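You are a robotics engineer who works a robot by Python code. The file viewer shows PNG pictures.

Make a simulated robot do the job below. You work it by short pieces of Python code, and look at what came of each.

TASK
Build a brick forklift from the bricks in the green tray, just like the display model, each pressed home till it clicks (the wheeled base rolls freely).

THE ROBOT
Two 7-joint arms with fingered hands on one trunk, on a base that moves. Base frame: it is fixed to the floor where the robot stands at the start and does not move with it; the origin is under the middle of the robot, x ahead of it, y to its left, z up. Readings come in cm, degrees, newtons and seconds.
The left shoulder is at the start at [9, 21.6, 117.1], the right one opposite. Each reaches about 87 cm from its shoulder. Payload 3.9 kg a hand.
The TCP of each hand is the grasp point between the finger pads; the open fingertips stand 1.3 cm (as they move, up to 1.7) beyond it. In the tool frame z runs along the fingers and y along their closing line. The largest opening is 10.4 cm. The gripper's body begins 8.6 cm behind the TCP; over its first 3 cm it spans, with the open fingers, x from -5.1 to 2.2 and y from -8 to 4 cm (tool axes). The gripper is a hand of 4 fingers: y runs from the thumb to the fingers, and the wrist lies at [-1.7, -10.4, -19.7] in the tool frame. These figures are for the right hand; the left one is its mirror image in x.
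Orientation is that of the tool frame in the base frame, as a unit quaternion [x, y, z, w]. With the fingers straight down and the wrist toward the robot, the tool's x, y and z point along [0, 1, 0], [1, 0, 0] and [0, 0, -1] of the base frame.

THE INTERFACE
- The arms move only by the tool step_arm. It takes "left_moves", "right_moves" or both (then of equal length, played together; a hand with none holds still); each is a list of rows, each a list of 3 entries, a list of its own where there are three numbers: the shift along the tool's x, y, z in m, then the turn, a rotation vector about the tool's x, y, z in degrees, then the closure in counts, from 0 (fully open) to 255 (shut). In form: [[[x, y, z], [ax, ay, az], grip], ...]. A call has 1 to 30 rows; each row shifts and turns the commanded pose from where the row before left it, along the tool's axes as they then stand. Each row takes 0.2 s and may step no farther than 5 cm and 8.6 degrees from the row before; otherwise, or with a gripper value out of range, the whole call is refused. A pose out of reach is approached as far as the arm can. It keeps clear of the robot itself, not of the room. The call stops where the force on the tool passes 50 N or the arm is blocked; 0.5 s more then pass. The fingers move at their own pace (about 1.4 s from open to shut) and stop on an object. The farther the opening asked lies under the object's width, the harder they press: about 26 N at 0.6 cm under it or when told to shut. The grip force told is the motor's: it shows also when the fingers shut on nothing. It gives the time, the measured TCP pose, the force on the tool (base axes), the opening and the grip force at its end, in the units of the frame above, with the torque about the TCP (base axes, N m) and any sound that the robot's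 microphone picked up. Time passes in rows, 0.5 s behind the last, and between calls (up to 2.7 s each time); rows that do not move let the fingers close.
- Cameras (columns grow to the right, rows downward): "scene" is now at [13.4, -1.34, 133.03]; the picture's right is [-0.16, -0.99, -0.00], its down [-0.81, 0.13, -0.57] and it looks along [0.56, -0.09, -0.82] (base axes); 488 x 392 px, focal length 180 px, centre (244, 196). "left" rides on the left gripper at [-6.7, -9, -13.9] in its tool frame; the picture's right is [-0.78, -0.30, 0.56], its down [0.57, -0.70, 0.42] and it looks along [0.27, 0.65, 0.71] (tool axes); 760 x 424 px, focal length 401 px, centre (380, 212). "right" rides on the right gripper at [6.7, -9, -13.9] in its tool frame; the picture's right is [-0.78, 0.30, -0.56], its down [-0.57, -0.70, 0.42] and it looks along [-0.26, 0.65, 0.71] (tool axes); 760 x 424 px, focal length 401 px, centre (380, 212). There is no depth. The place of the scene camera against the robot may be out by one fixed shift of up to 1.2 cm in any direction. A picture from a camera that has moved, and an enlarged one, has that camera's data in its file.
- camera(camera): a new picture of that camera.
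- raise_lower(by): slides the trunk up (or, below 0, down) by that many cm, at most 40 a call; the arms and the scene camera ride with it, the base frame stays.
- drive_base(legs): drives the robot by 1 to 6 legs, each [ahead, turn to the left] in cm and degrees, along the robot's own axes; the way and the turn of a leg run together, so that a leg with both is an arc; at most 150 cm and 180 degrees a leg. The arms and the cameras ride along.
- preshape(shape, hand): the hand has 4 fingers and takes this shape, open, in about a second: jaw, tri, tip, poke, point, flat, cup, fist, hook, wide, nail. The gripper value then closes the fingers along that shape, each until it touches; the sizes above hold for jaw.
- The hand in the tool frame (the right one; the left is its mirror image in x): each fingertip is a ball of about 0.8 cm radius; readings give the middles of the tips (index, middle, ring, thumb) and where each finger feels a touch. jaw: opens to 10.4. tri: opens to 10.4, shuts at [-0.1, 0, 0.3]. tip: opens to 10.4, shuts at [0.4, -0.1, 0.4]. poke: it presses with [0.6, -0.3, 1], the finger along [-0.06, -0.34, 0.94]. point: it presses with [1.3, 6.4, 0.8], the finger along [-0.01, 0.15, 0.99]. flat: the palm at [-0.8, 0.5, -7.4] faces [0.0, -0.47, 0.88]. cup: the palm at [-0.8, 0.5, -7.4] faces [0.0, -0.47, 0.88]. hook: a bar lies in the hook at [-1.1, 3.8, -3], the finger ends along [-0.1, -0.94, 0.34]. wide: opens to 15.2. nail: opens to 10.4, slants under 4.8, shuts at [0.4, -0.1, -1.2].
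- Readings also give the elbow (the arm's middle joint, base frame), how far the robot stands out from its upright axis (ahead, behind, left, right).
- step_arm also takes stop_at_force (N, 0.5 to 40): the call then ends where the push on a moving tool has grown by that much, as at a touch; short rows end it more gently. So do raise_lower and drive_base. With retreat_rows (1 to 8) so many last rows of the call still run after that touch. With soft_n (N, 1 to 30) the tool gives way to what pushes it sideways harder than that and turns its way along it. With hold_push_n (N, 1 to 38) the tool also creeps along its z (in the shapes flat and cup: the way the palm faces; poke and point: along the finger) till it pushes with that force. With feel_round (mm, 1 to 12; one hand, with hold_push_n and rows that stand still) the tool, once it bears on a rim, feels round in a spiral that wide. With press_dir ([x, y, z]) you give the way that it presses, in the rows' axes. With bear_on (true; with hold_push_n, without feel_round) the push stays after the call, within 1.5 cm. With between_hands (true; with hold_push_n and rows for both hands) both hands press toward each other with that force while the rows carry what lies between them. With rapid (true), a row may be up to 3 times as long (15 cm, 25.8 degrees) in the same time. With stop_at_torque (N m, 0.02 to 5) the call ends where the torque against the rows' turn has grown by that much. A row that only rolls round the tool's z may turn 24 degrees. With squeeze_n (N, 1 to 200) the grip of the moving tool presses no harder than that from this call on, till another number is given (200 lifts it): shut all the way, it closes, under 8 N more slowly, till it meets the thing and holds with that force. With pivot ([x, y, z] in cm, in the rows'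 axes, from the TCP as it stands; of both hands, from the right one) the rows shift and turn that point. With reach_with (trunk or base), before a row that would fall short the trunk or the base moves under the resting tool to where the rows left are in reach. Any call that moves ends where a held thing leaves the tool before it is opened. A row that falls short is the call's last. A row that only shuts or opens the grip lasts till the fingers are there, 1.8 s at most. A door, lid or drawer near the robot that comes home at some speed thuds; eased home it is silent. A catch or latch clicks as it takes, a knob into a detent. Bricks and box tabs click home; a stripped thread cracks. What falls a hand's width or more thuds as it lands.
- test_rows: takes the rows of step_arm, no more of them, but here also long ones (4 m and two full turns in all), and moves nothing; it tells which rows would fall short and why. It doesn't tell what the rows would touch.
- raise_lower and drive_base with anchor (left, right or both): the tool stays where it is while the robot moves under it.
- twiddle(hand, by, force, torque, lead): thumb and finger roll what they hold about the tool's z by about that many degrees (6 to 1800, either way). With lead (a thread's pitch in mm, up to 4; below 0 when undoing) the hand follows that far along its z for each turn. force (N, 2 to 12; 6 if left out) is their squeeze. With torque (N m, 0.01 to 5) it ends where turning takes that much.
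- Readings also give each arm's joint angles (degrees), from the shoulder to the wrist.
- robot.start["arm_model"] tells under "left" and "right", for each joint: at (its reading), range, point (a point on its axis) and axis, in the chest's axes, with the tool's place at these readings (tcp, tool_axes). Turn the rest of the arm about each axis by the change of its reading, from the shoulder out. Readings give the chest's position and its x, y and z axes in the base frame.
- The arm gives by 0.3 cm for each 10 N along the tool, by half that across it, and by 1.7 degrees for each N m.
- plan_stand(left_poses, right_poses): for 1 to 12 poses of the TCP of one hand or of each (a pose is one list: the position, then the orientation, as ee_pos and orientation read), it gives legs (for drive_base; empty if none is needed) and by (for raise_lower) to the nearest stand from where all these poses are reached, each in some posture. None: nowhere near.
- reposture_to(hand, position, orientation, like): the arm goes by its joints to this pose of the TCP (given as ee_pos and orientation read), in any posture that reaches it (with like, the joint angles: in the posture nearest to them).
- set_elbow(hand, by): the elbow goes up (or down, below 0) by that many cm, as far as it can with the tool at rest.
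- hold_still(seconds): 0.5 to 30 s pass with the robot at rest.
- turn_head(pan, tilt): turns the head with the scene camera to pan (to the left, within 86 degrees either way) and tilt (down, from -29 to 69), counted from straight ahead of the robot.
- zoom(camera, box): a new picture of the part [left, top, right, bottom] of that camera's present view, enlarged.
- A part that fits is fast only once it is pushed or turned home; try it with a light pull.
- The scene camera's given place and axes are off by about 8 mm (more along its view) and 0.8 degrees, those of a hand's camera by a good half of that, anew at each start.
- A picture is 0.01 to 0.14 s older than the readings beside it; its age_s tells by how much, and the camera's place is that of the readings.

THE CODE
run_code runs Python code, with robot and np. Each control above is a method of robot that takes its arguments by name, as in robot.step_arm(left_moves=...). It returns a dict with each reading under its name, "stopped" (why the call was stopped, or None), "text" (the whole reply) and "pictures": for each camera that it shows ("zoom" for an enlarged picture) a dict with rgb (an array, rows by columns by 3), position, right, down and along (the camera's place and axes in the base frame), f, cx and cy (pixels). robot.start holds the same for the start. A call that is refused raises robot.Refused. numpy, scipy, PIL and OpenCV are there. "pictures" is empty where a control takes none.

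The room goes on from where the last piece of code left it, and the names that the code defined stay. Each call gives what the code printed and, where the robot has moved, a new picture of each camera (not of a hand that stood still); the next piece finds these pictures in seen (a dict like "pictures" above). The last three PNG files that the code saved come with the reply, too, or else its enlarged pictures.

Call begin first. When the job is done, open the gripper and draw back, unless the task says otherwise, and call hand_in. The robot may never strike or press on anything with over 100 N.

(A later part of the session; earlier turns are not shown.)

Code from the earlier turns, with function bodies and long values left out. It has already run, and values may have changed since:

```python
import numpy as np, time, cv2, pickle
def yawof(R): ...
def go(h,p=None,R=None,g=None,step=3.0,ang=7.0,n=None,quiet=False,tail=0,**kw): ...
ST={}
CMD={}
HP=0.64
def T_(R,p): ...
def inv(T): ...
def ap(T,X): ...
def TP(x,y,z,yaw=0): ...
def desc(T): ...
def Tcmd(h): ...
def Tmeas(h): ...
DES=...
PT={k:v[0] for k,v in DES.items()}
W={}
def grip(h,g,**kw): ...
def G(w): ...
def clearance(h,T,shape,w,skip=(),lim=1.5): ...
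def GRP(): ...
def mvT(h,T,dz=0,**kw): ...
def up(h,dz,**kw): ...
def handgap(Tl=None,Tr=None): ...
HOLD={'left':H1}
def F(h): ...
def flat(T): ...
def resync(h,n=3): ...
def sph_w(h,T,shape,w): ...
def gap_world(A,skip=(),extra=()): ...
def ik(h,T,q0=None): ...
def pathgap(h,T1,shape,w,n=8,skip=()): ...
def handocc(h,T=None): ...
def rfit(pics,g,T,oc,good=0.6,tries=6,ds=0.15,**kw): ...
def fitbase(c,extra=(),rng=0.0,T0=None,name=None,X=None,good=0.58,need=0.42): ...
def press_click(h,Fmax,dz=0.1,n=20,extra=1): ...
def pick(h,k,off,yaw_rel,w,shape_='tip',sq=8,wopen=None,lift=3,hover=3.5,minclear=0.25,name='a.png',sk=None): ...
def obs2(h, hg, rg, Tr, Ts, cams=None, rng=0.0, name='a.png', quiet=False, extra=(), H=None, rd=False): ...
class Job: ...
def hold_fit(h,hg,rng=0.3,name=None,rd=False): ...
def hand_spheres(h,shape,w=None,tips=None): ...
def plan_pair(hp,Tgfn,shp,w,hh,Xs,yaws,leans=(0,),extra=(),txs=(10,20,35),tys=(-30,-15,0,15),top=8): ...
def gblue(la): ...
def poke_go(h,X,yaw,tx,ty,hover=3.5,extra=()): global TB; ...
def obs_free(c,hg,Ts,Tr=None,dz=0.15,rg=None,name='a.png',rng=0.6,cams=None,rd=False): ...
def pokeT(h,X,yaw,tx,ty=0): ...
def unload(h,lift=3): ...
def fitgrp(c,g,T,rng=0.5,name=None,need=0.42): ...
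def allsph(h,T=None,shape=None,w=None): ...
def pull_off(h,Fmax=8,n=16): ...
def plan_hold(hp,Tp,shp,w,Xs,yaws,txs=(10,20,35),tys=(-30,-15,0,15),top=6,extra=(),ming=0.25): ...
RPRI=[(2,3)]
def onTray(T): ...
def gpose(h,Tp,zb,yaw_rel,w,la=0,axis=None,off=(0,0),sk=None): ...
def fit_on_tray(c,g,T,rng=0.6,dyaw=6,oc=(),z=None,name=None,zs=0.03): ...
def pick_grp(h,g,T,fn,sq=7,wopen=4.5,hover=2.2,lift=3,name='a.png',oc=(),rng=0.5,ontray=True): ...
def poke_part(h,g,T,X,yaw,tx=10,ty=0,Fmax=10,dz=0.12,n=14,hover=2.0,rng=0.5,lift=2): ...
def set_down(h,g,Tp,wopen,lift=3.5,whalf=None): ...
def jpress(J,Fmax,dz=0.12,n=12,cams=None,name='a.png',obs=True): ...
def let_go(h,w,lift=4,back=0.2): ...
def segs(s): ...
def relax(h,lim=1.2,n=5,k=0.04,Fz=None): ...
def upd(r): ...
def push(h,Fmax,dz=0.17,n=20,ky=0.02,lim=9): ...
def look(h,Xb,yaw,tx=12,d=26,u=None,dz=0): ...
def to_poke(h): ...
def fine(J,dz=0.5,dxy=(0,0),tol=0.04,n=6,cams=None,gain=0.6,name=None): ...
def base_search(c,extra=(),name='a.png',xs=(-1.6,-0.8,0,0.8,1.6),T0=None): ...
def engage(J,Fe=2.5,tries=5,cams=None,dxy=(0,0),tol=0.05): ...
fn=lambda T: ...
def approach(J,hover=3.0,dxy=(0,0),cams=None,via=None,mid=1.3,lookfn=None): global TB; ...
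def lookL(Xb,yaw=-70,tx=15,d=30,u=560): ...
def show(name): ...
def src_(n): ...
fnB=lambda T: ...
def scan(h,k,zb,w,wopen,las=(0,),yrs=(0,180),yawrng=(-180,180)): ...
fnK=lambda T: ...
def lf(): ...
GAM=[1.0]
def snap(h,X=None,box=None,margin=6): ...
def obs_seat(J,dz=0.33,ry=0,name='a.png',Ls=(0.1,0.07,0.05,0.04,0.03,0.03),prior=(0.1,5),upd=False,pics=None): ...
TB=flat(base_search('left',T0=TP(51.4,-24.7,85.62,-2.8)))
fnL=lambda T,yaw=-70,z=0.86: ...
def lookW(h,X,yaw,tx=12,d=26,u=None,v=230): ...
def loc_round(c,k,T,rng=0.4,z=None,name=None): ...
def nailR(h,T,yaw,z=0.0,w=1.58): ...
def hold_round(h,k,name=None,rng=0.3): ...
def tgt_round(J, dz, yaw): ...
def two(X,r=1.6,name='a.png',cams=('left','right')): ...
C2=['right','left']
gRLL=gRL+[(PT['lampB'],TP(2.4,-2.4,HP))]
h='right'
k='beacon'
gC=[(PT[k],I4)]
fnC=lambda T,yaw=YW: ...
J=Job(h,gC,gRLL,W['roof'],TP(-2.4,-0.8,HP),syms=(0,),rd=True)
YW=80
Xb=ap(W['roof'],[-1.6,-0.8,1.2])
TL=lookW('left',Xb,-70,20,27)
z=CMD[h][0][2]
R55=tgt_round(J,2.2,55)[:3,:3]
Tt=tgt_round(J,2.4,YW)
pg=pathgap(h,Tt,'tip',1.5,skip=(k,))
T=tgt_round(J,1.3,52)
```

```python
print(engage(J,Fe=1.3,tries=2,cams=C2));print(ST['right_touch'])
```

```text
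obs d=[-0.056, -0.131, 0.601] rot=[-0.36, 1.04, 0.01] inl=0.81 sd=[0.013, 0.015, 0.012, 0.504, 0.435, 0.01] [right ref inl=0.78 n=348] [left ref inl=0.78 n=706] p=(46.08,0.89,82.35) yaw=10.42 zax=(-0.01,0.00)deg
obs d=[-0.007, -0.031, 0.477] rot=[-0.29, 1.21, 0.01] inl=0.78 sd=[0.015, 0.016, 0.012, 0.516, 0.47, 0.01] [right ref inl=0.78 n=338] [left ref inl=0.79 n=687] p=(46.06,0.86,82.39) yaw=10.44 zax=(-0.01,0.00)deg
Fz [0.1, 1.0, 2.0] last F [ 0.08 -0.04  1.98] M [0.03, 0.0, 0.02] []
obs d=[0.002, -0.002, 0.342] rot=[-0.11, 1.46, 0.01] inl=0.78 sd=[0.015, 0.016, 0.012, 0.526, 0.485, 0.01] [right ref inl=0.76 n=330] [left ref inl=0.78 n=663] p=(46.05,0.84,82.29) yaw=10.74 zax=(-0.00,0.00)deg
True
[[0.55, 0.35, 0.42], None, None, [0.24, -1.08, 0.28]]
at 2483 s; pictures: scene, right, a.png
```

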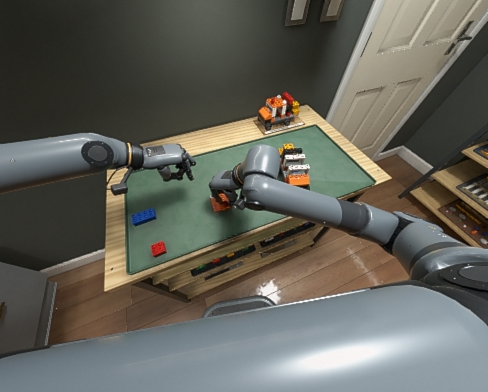

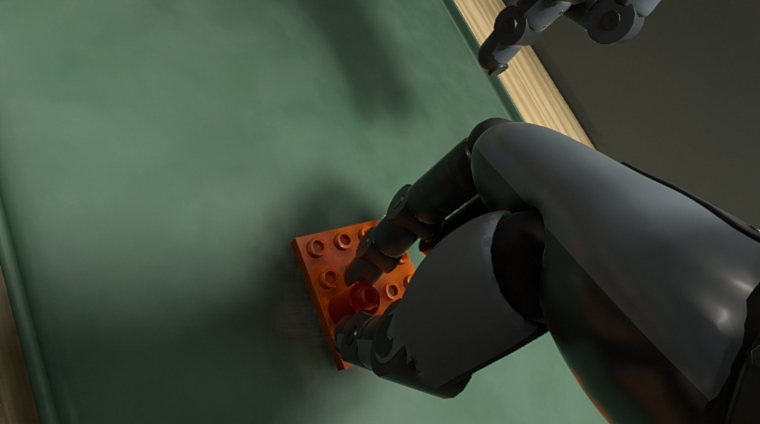

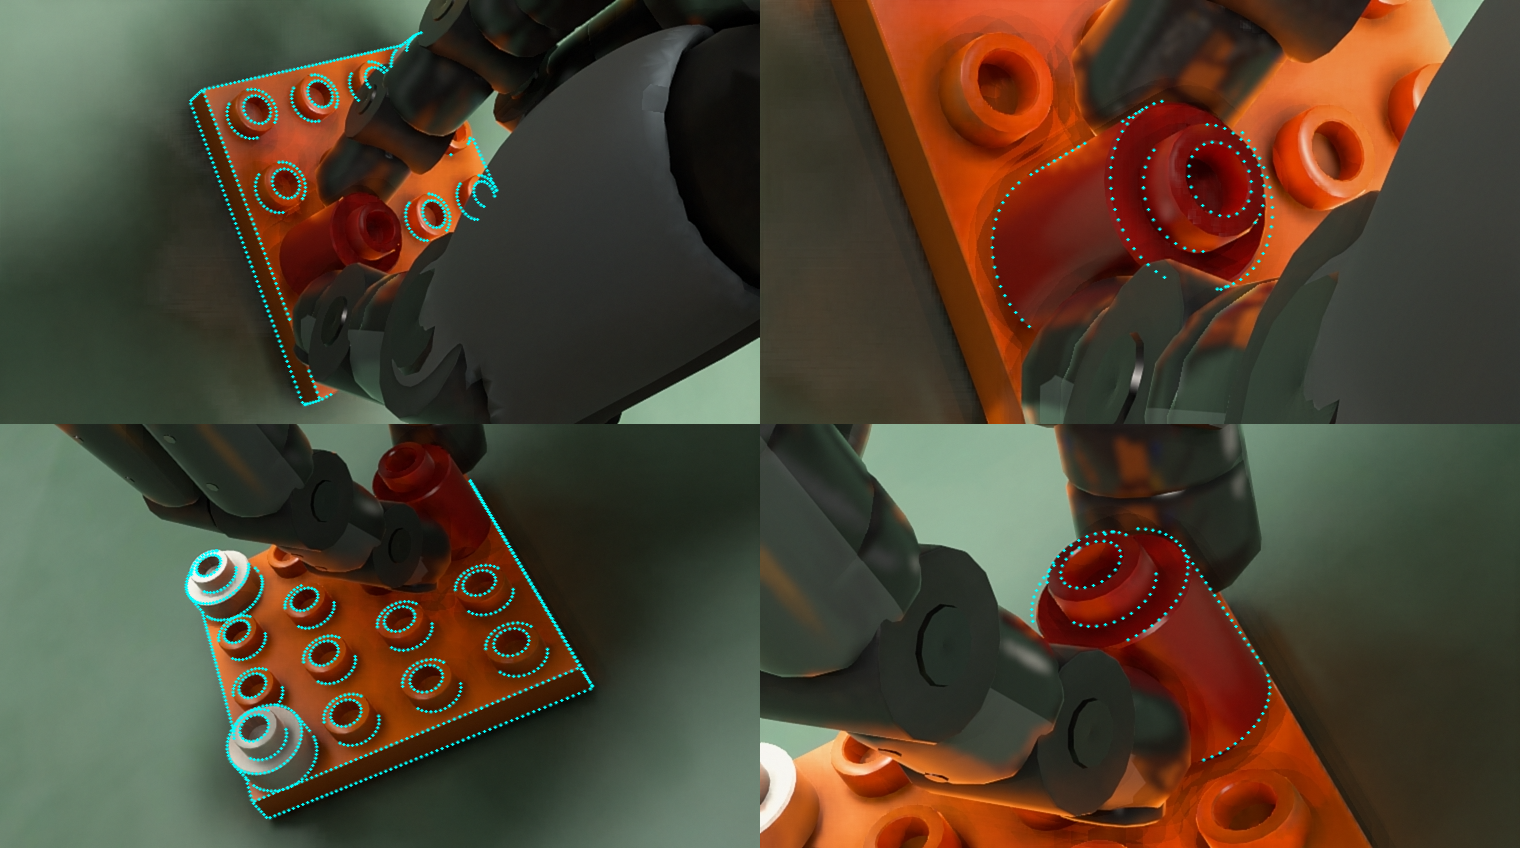

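```python
grip(h,255,squeeze_n=9,tail=3,quiet=True);print(ST[h+'_gripper_width'],F(h));J.obs(cams=C2)
for i in range(8):
    r=jpress(J,8,dz=0.1,n=1,cams=C2);print(ST[h+'_gripper_width'],ST[h+'_touch'])
    if r or np.abs(J.a[:2]).max()>7 or F(h)[2]>8: break
```

```text
0.79 [-0.41 -0.16  1.67]
obs d=[0.004, -0.001, 0.325] rot=[-0.1, 3.2, 0.04] inl=0.83 sd=[0.014, 0.015, 0.012, 0.5, 0.46, 0.01] [right ref inl=0.79 n=323] [left ref inl=0.78 n=650] p=(46.07,0.85,82.30) yaw=10.76 zax=(-0.00,0.00)deg
Fz [2.4] last F [-0.67 -0.83  2.39] M [-0.04, 0.0, 0.02] []
obs d=[-0.003, -0.002, 0.325] rot=[-0.28, 3.28, 0.04] inl=0.81 sd=[0.014, 0.015, 0.011, 0.492, 0.468, 0.01] [right ref inl=0.79 n=320] [left ref inl=0.8 n=639] p=(46.08,0.85,82.20) yaw=10.76 zax=(-0.00,0.00)deg
0.79 [[0.57, 0.4, 0.34], None, None, [0.04, -1.1, 0.29]]
Fz [3.9] last F [-0.24 -0.91  3.85] M [-0.01, 0.0, 0.01] []
obs d=[0.001, -0.0, 0.299] rot=[-2.04, 3.8, 0.07] inl=0.83 sd=[0.014, 0.016, 0.011, 0.529, 0.458, 0.01] [right ref inl=0.79 n=318] [left ref inl=0.78 n=635] p=(46.06,0.83,82.20) yaw=10.74 zax=(-0.00,0.00)deg
0.95 [[0.59, 0.41, 0.4], None, None, [0.12, -1.13, 0.29]]
Fz [4.2] last F [-0.5  -0.57  4.2 ] M [0.01, 0.02, 0.03] []
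obs d=[-0.008, -0.004, 0.188] rot=[-2.55, 4.43, 0.1] inl=0.84 sd=[0.014, 0.015, 0.011, 0.507, 0.452, 0.01] [right ref inl=0.77 n=313] [left ref inl=0.82 n=626] p=(46.06,0.84,82.20) yaw=10.75 zax=(-0.00,0.00)deg
0.97 [[0.57, 0.39, 0.34], None, None, [0.18, -1.06, 0.29]]
Fz [4.0] last F [-0.79 -0.8   3.95] M [0.02, 0.0, -0.01] []
obs d=[-0.009, -0.003, 0.184] rot=[-2.5, 4.25, 0.09] inl=0.84 sd=[0.013, 0.016, 0.011, 0.53, 0.454, 0.01] [right ref inl=0.77 n=313] [left ref inl=0.8 n=623] p=(46.07,0.84,82.10) yaw=10.75 zax=(-0.00,-0.00)deg
0.97 [[0.69, 0.46, 0.38], None, None, [0.22, -0.99, 0.22]]
Fz [5.9] last F [-0.85 -0.78  5.93] M [-0.06, 0.06, -0.02] []
obs d=[-0.013, -0.004, 0.078] rot=[-1.56, 3.46, 0.06] inl=0.82 sd=[0.014, 0.017, 0.012, 0.549, 0.457, 0.01] [right ref inl=0.76 n=317] [left ref inl=0.8 n=632] p=(46.04,0.82,82.12) yaw=10.74 zax=(-0.00,0.00)deg
0.94 [[0.62, 0.35, 0.38], None, None, [0.03, -1.22, 0.47]]
   >>> heard click at 2489.6
Fz [6.5, 7.5] last F [ 0.47 -0.37  7.5 ] M [0.04, 0.04, 0.01] [(0, {'heard': 'click'})]
obs d=[0.006, -0.006, 0.025] rot=[0.13, -0.09, 0.0] inl=0.8 sd=[0.016, 0.017, 0.012, 0.524, 0.512, 0.01] [right ref inl=0.75 n=306] [left ref inl=0.77 n=620] p=(46.06,0.84,81.99) yaw=10.76 zax=(0.00,-0.00)deg
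0.94 [[0.7, 0.43, 0.37], None, None, [0.23, -1.18, 0.29]]
at 2491 s; pictures: scene, right, a.png
```

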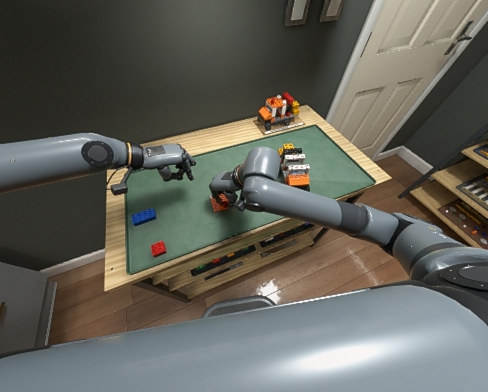

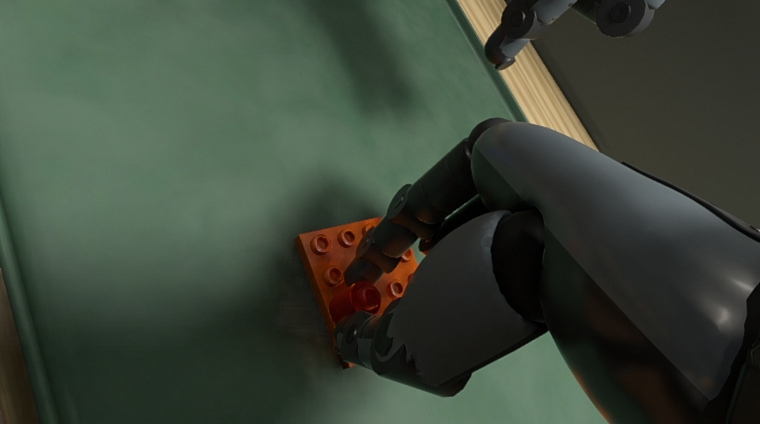

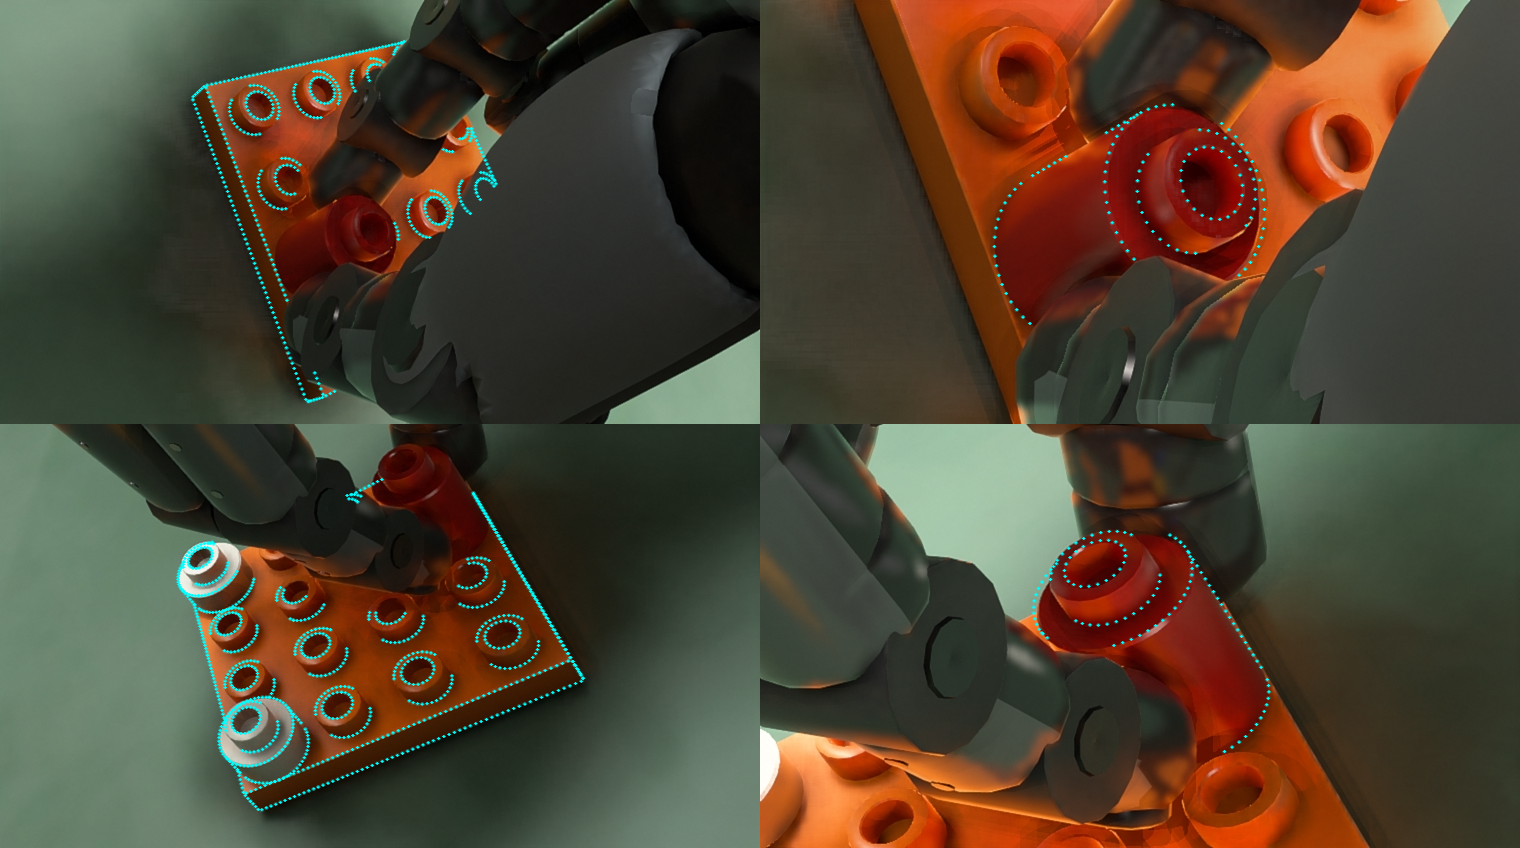

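```python
W.pop('beacon')
gRF=gRLL+[(PT['beacon'],TP(-2.4,-0.8,HP))]
HOLD[h]=inv(Tcmd(h))@J.Tr
e0=Tcmd(h)[:3,3]-Tmeas(h)[:3,3]
up(h,0.36,step=0.12,tail=3,quiet=True);print(F(h))
e1=Tcmd(h)[:3,3]-Tmeas(h)[:3,3]
HOLD[h]=inv(Tcmd(h))@TP(0,0,0.36)@J.Tr
r=up(h,1.0,step=0.25,tail=3,quiet=True);print(F(h),ST[h+'_gripper_width'],r['stopped'])
hold_fit(h,gRF,rng=0.4,name='a.png')
go(h,tail=10,quiet=True);hold_fit(h,gRF,rng=0.2)
```

```text
[-0.5  -0.28  1.06]
[0.27 0.06 0.21] 0.98 None
hold p=(46.03,0.90,83.22) yaw=12.35 zax=(1.51,0.86)deg tool [-0.47  2.    2.27] 0.73 w 0.98
hold p=(46.04,0.87,83.22) yaw=10.60 zax=(1.38,0.49)deg tool [-0.5   1.97  2.26] 0.74 w 0.98
at 2496 s; pictures: scene, right, a.png
```

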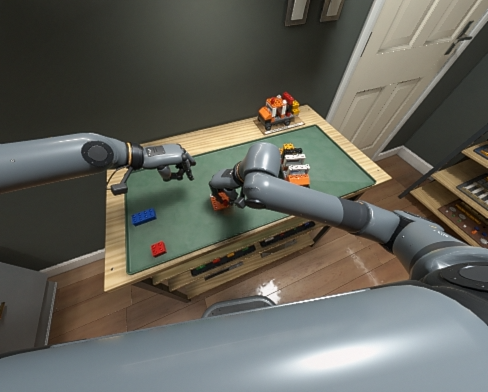

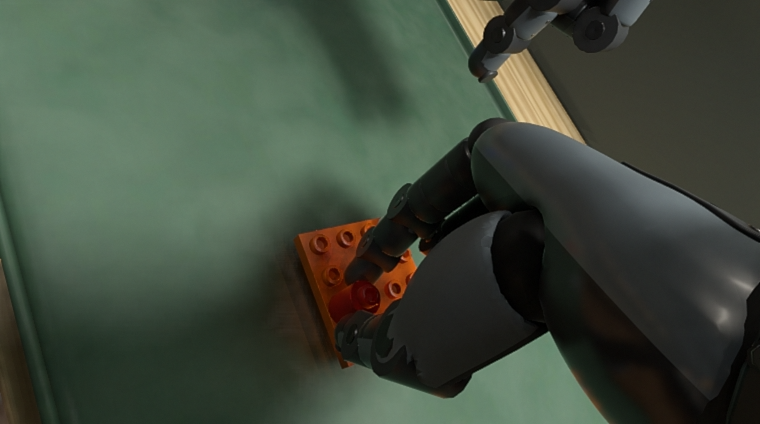

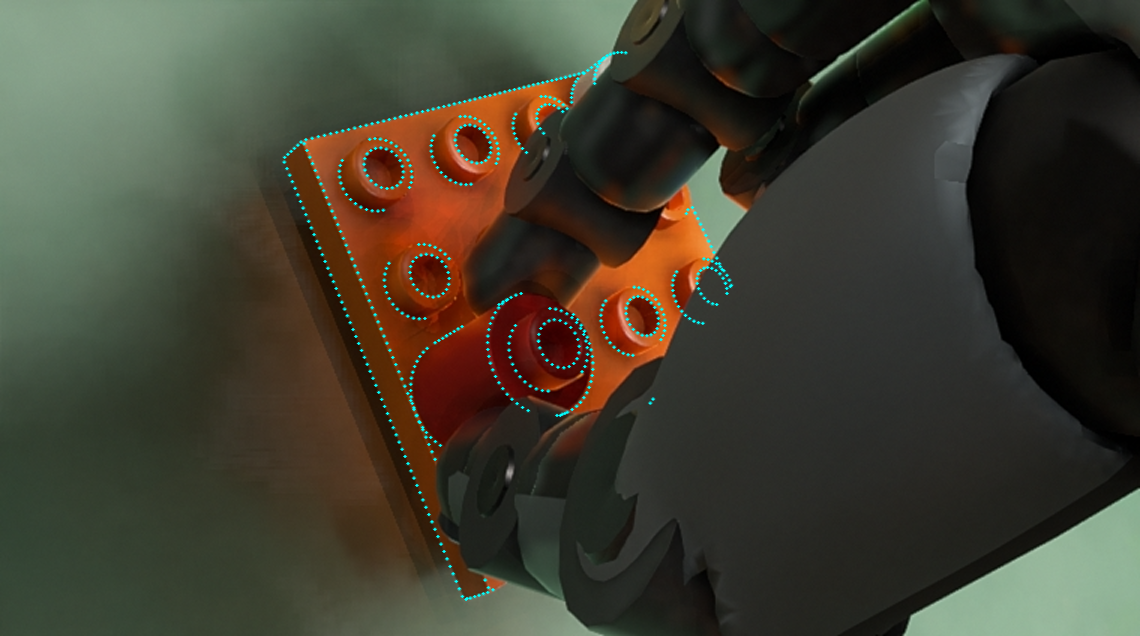

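```python
RPRI[0]=(1,1,0.5,0.4,0.4,3)
J=Job(h,gRF,GRP(),TB,DES['roof'][1],syms=(0,))
Tt=J.target(3);print(desc(Tt),yawof(Tt[:3,:3]),ik(h,Tt)[1:],ik(h,J.target(0))[1:],clearance(h,J.target(0),'tip',2.5,skip=('roof',),lim=3))
T1=Tcmd(h).copy();T1[2,3]=Tt[2,3]+0.5;print(pathgap(h,T1,'tip',1.5,skip=('roof',)),ik(h,T1)[1:])
for yaw,tx,d in [(-75,20,28),(-90,20,28),(-90,30,27),(-100,30,27),(-75,35,26)]:
    TL=lookW('left',ap(TB,[0,0,5.5]),yaw,tx,d);print(yaw,tx,np.round(TL[:3,3],1),handgap(TL,Tt),handgap(TL,J.target(0)),np.round(ik('left',TL)[1:],1),round(gap_world(sph_w('left',TL,'poke',0)),1))
```

```text
p=(49.48,-25.40,97.24) yaw=128.01 zax=(1.12,0.08)deg 38.02408010194364 (0.004118335053720102, 11.293079132457876) (0.0040466801008847385, 11.503409561656895) {'winA': 0.77, 'winB': 2.33, 'tray': 10.68}
[4.26 3.44] (0.006269646636451488, 5.887131199371055)
-75 20 [ 57.5 -15.2 100.3] 6.9 6.8 [ 0.  45.8] 9.4
-90 20 [ 59.8 -17.1 100.3] 6.7 6.7 [ 0. 46.] 8.5
-90 30 [ 59.7 -16.4  98.3] 8.2 7.7 [ 0.  46.8] 7.3
-100 30 [ 61.  -18.   98.3] 8.1 7.6 [ 0.  33.8] 6.8
-75 35 [ 57.3 -14.8  97.1] 8.1 7.9 [ 0. 42.] 7.4
at 2496 s; pictures: none, as the robot has not moved
```

```python
T1=Tcmd(h).copy();T1[:3,3]=[47,-5,Tt[2,3]+0.5];pg=pathgap(h,T1,'tip',1.5,skip=('roof',));print(pg,ik(h,T1)[1:]);assert pg.min()>2
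up(h,2,step=0.6,quiet=True)
mvT(h,T1,step=1.2,ang=3,quiet=True)
mvT(h,Tt,0.5,step=1.2,ang=2,quiet=True,tail=2);W.pop('roof')
TL=lookW('left',ap(TB,[0,0,5.5]),-90,30,25)
T2=TL.copy();T2[:3,3]=[58,-2,99];print(pathgap('left',T2,'poke',0));mvT('left',T2,quiet=True)
pg=pathgap('left',TL,'poke',0);print(pg);assert pg.min()>3;mvT('left',TL,quiet=True,tail=2);resync('left')
resync(h);hold_fit(h,gRF,rng=0.3,name='b.png')
TB=flat(base_search(h,[(a,Tcmd(h)@HOLD[h]@b) for a,b in J.hg],name=None));J.Tr=TB.copy()
J.obs(cams=C2,name='a.png')
```

```text
[4.72 3.44] (0.0054675298593714755, 7.939521818487066)
[19.77  9.88]
[7.16 5.43]
resync left [-0.07  0.06  0.09] [-0.13  0.11 -0.03]
resync right [-0.01  0.16 -0.08] [-0.07  0.1  -0.07]
hold p=(51.41,-24.38,95.77) yaw=-2.65 zax=(0.91,0.52)deg tool [-0.49  2.02  2.33] 0.77 w 0.98
base [0.66, 0.23, 0.22, 0.19, 0.18] p=(51.35,-24.55,85.76) yaw=-3.30 zax=(-0.21,0.00)deg
obs d=[-0.017, 0.089, 3.812] rot=[0.11, 0.6, 0.75] inl=0.6 sd=[0.004, 0.006, 0.004, 0.09, 0.092, 0.095] [right ref inl=0.67 n=947] [left ref inl=0.53 n=3388] p=(51.35,-24.55,85.78) yaw=-3.32 zax=(-0.16,0.10)deg
at 2512 s; pictures: scene, right, left, b.png, a.png
```

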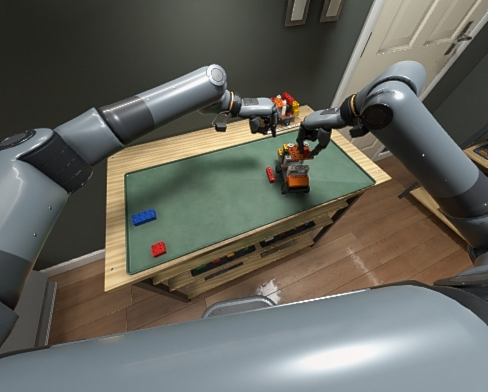

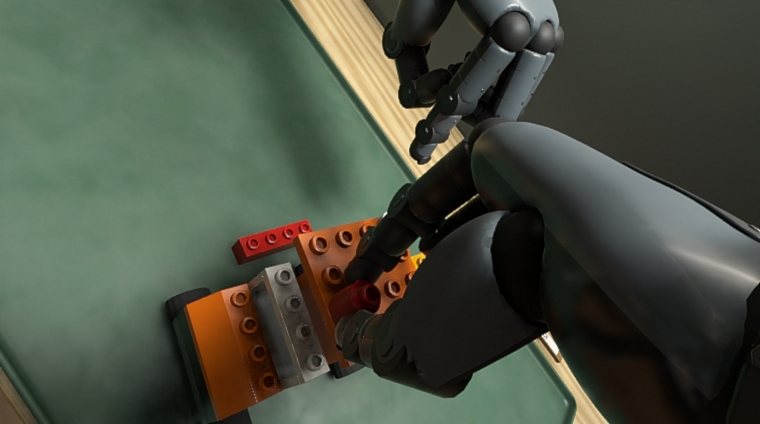

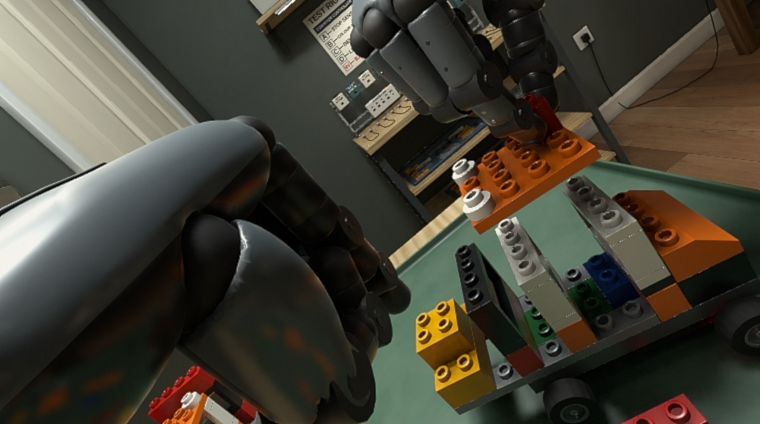

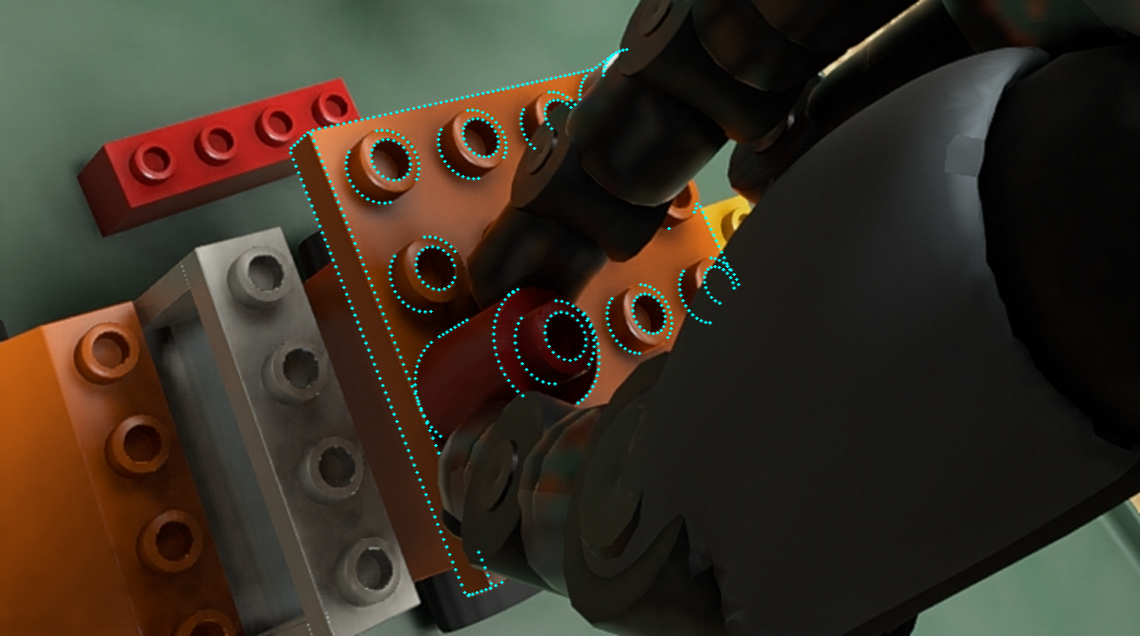

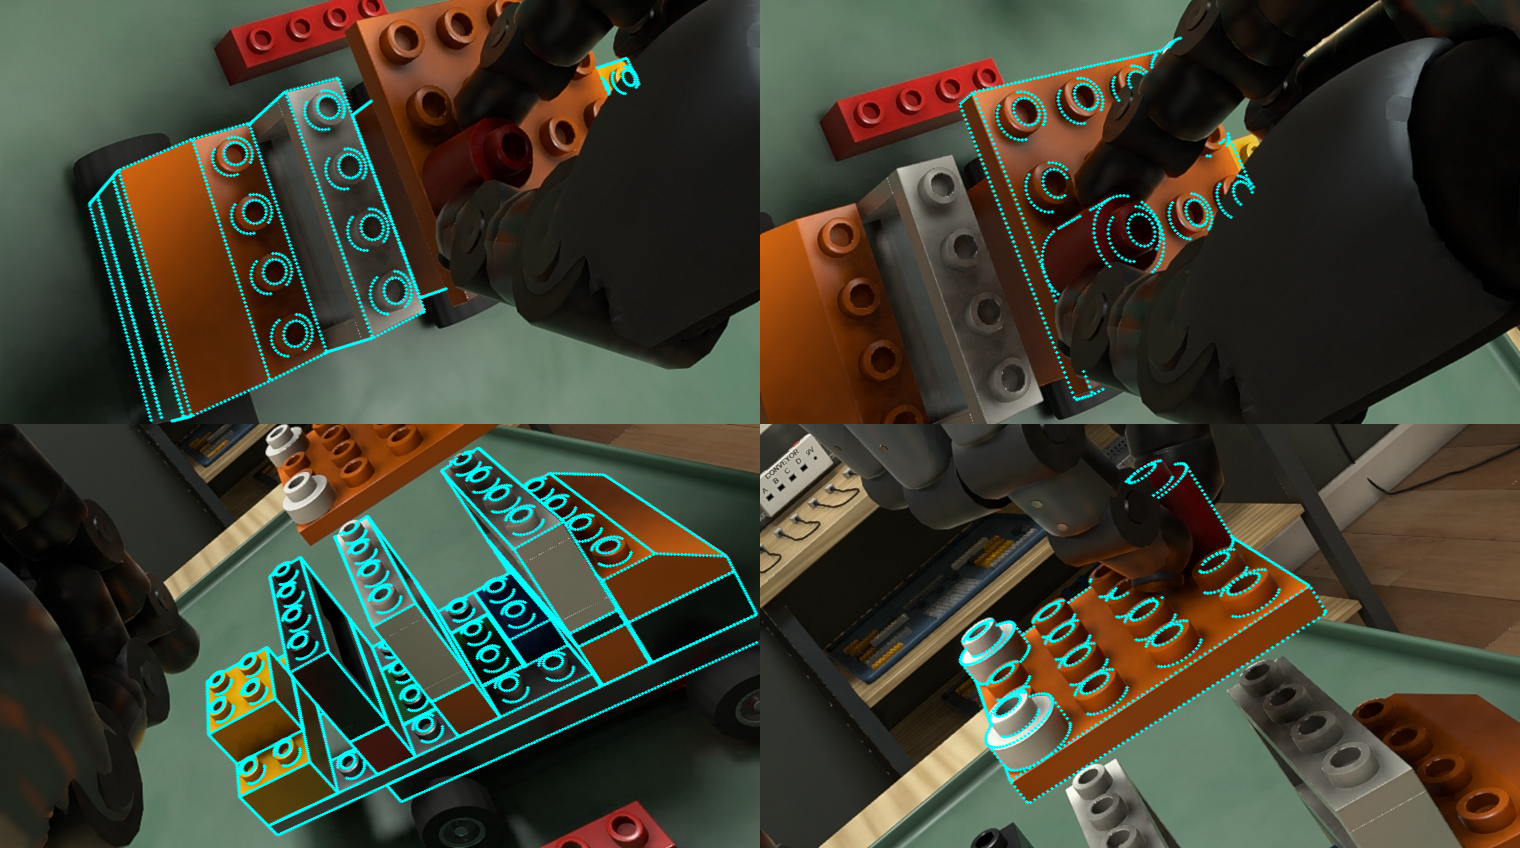

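```python
GAM[0]=0.65
J.obs(cams=C2)
J.to(1.6,rot=True);J.obs(cams=C2)
J.to(0.85,rot=np.abs(J.a).max()>0.6);J.obs(cams=C2,name='a.png')
```

```text
obs d=[-0.021, 0.107, 3.824] rot=[0.13, 0.54, 0.75] inl=0.6 sd=[0.004, 0.006, 0.004, 0.089, 0.095, 0.095] [right ref inl=0.68 n=937] [left ref inl=0.52 n=3410] p=(51.35,-24.55,85.79) yaw=-3.29 zax=(-0.17,-0.08)deg
obs d=[-0.082, 0.05, 1.468] rot=[-0.59, 0.45, 0.09] inl=0.71 sd=[0.003, 0.004, 0.004, 0.09, 0.087, 0.077] [right ref inl=0.71 n=805] [left ref inl=0.5 n=3080] p=(51.46,-24.56,85.74) yaw=-3.41 zax=(-0.04,0.01)deg
obs d=[0.009, 0.022, 0.95] rot=[-0.54, 0.42, 0.11] inl=0.7 sd=[0.004, 0.005, 0.004, 0.094, 0.09, 0.078] [right ref inl=0.76 n=786] [left ref inl=0.52 n=2967] p=(51.46,-24.58,85.63) yaw=-3.40 zax=(0.01,-0.02)deg
at 2514 s; pictures: scene, right, a.png
```

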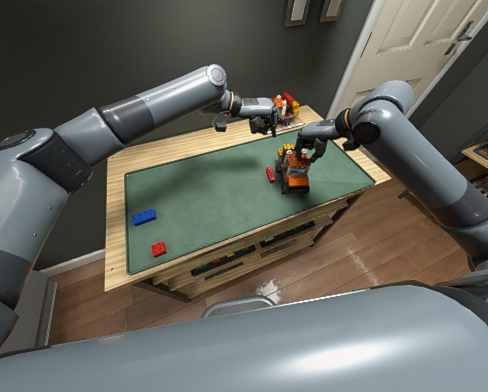

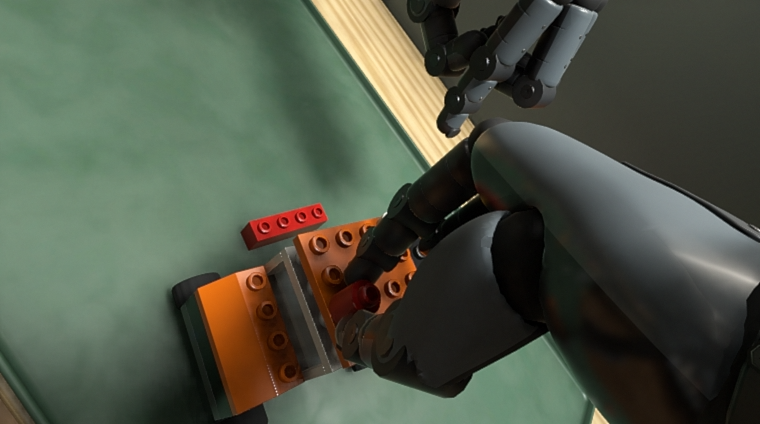

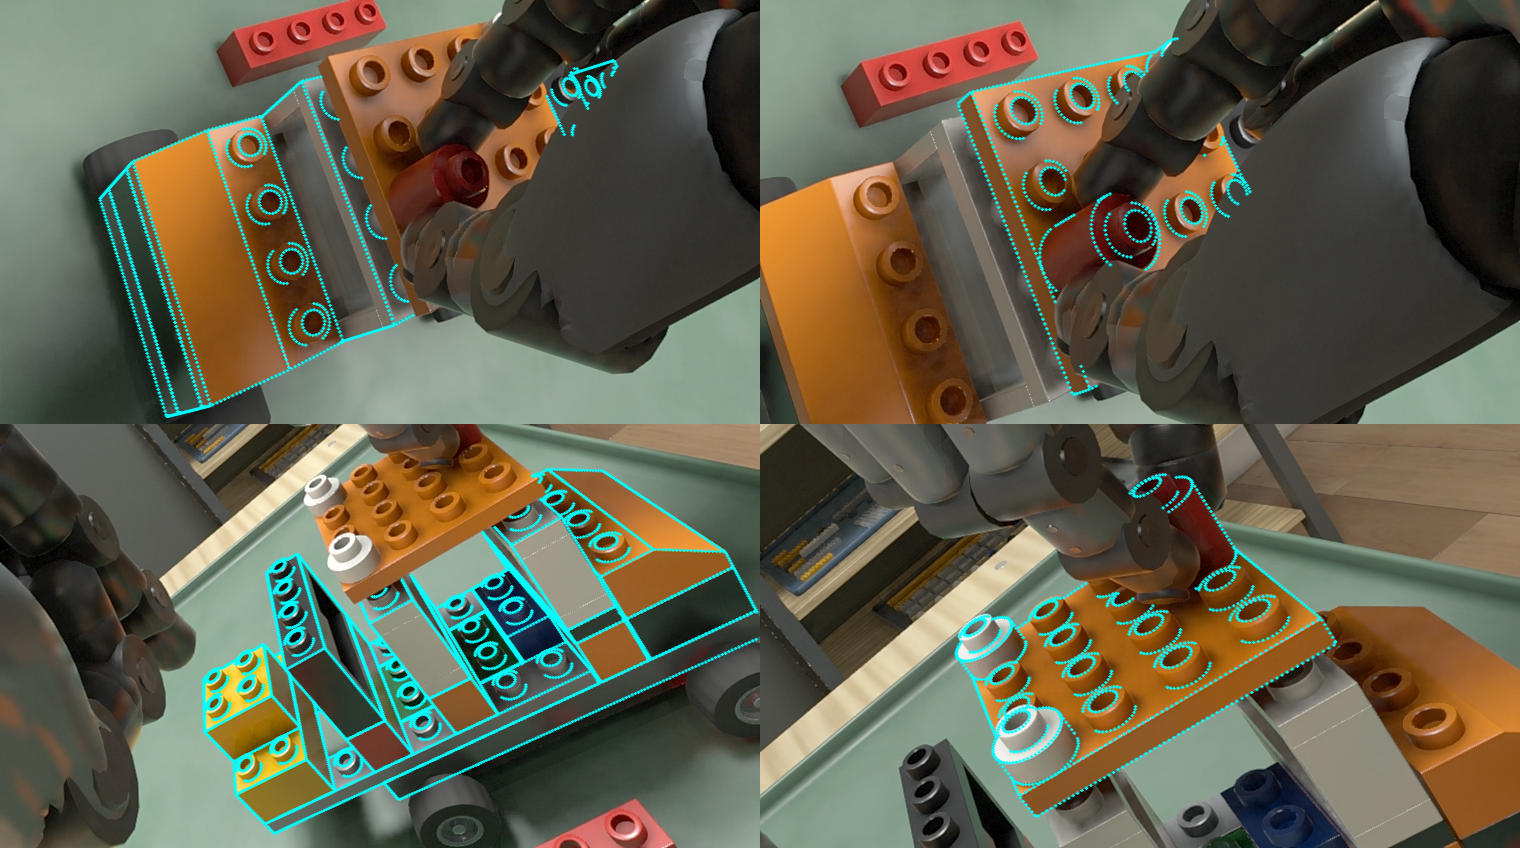

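```python
J.to(0.62,rot=False);J.obs(cams=C2)
print(engage(J,Fe=2.0,tries=1,cams=C2));print(ST['right_touch'])
```

```text
obs d=[0.039, 0.072, 0.654] rot=[-0.49, 0.41, 0.11] inl=0.7 sd=[0.004, 0.005, 0.004, 0.096, 0.092, 0.081] [right ref inl=0.76 n=767] [left ref inl=0.51 n=2924] p=(51.41,-24.64,85.60) yaw=-3.39 zax=(0.01,-0.06)deg
obs d=[-0.029, 0.053, 0.497] rot=[-0.47, 0.35, 0.06] inl=0.69 sd=[0.004, 0.005, 0.004, 0.094, 0.089, 0.079] [right ref inl=0.79 n=738] [left ref inl=0.52 n=2911] p=(51.46,-24.67,85.63) yaw=-3.40 zax=(-0.02,-0.05)deg
obs d=[0.072, 0.023, 0.511] rot=[-0.42, 0.37, 0.06] inl=0.7 sd=[0.004, 0.005, 0.004, 0.093, 0.09, 0.08] [right ref inl=0.78 n=756] [left ref inl=0.52 n=2912] p=(51.38,-24.68,85.60) yaw=-3.43 zax=(-0.02,0.04)deg
obs d=[0.06, 0.017, 0.528] rot=[-0.38, 0.4, 0.08] inl=0.7 sd=[0.004, 0.005, 0.004, 0.093, 0.091, 0.082] [right ref inl=0.8 n=756] [left ref inl=0.53 n=2911] p=(51.34,-24.70,85.57) yaw=-3.47 zax=(-0.02,0.13)deg
obs d=[-0.037, -0.084, 0.488] rot=[-0.35, 0.35, 0.07] inl=0.7 sd=[0.004, 0.005, 0.004, 0.091, 0.088, 0.079] [right ref inl=0.8 n=736] [left ref inl=0.52 n=2909] p=(51.41,-24.62,85.56) yaw=-3.47 zax=(-0.04,0.22)deg
Fz [0.1, 0.3, 3.4] last F [-0.05  0.01  3.41] M [0.02, 0.03, 0.05] []
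obs d=[-0.008, -0.078, 0.427] rot=[0.14, -0.76, -0.15] inl=0.7 sd=[0.004, 0.005, 0.004, 0.093, 0.092, 0.082] [right ref inl=0.79 n=722] [left ref inl=0.52 n=2861] p=(51.40,-24.63,85.45) yaw=-3.49 zax=(0.02,0.23)deg
False
[[0.65, 0.34, 0.42], None, None, [0.04, -1.11, 0.33]]
at 2520 s; pictures: scene, right, a.png
```

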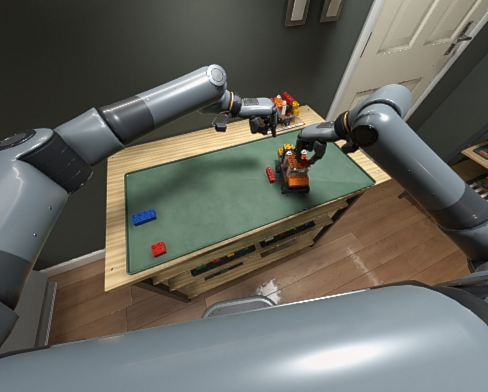

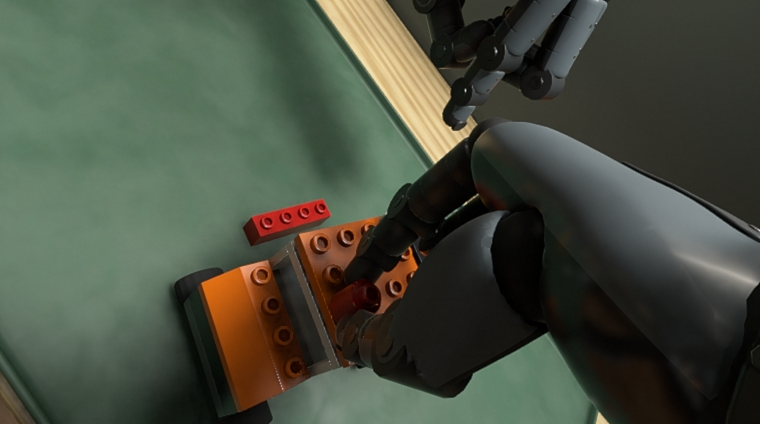

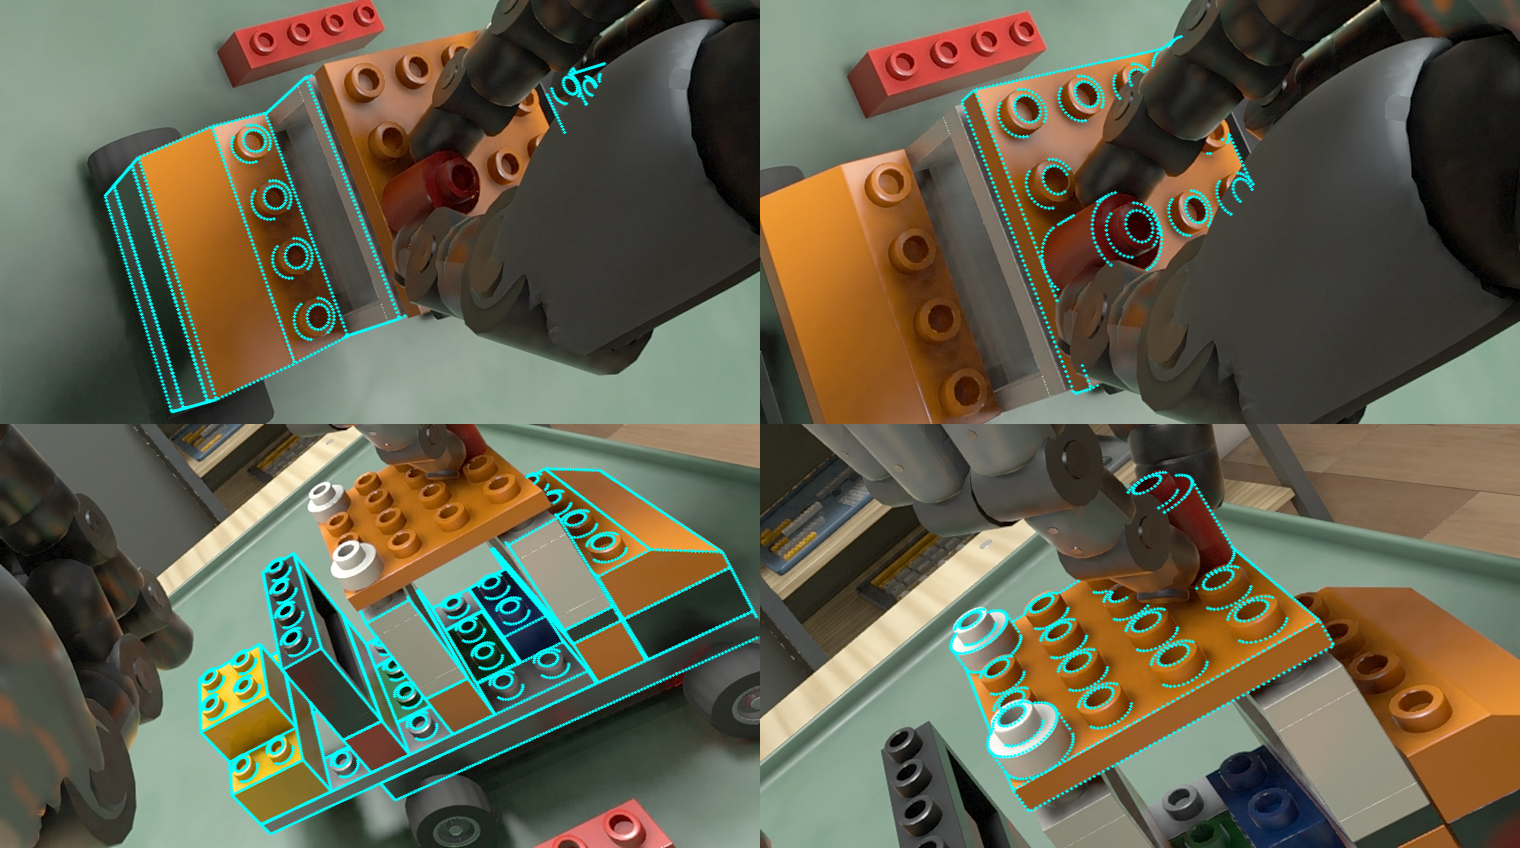

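```python
print(engage(J,Fe=2.0,tries=3,cams=C2));print(ST['right_touch'])
```

```text
obs d=[0.018, -0.017, 0.38] rot=[-0.21, 0.44, 0.16] inl=0.7 sd=[0.003, 0.004, 0.004, 0.09, 0.087, 0.077] [right ref inl=0.79 n=738] [left ref inl=0.52 n=2920] p=(51.34,-24.67,85.63) yaw=-3.52 zax=(-0.04,0.24)deg
Fz [1.1, 2.4] last F [0.1  1.46 2.44] M [0.03, 0.01, 0.01] []
obs d=[0.021, -0.02, 0.339] rot=[0.3, -0.41, 0.06] inl=0.65 sd=[0.004, 0.005, 0.004, 0.094, 0.094, 0.087] [right ref inl=0.82 n=719] [left ref inl=0.55 n=2872] p=(51.37,-24.65,85.60) yaw=-3.50 zax=(0.01,0.24)deg
True
[[0.57, 0.5, 0.43], None, None, [0.12, -1.09, 0.33]]
at 2523 s; pictures: scene, a.png
```

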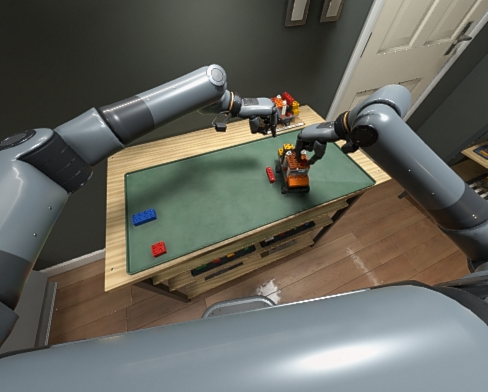

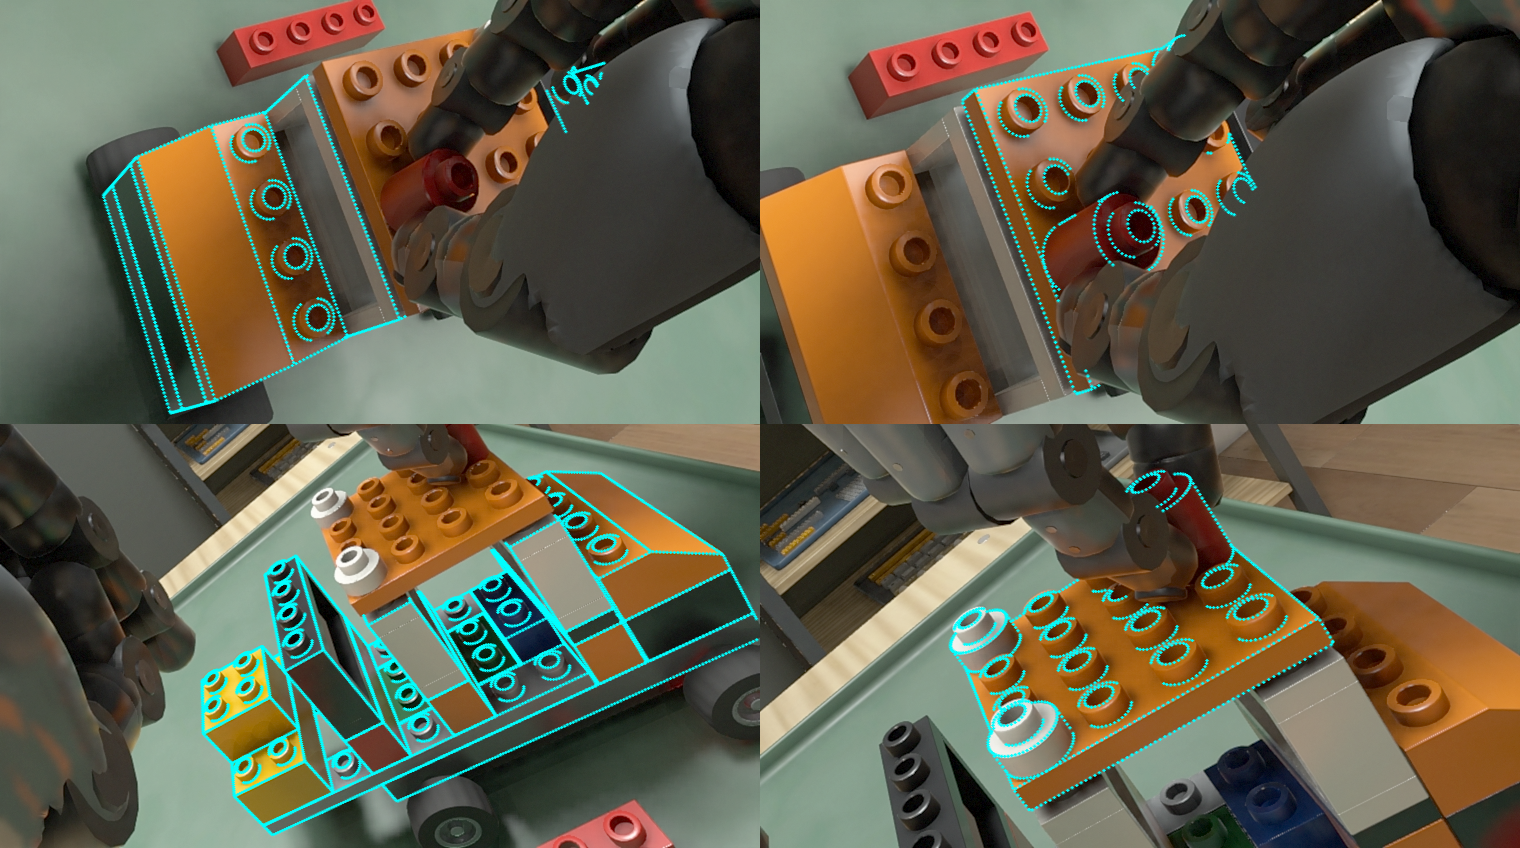

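```python
relax(h,lim=0.6,n=3,Fz=1.2)
grip(h,G(1.5),tail=2,quiet=True);print(ST[h+'_gripper_width'],F(h));grip(h,G(2.7),tail=3,quiet=True);print(ST[h+'_gripper_width'],F(h))
up(h,2.6,step=0.4,tail=2,quiet=True)
d,a,Tr=obs_free(h,gRF,J.Ts,Tr=flat(J.Tr),dz=0.33,cams=C2,rng=0.4)
```

```text
relax right [0.03 0.55 0.87]
1.53 [-0.12 -0.15  0.71]
2.8 [-0.03 -0.23  0.23]
 [right ref inl=0.44 n=773]
Traceback (most recent call last):
  File "code276", line 4, in <module>
    d,a,Tr=obs_free(h,gRF,J.Ts,Tr=flat(J.Tr),dz=0.33,cams=C2,rng=0.4)
           ~~~~~~~~^^^^^^^^^^^^^^^^^^^^^^^^^^^^^^^^^^^^^^^^^^^^^^^^^^
  File "code75", line 8, in obs_free
    return obs2(c,hg,rg,T,Ts,H=inv(Tcmd(c))@T@TP(0,0,dz)@Ts,name=name,cams=cams,rd=rd)
RuntimeError: poor ref fit
at 2530 s; pictures: scene, right, a.png
```

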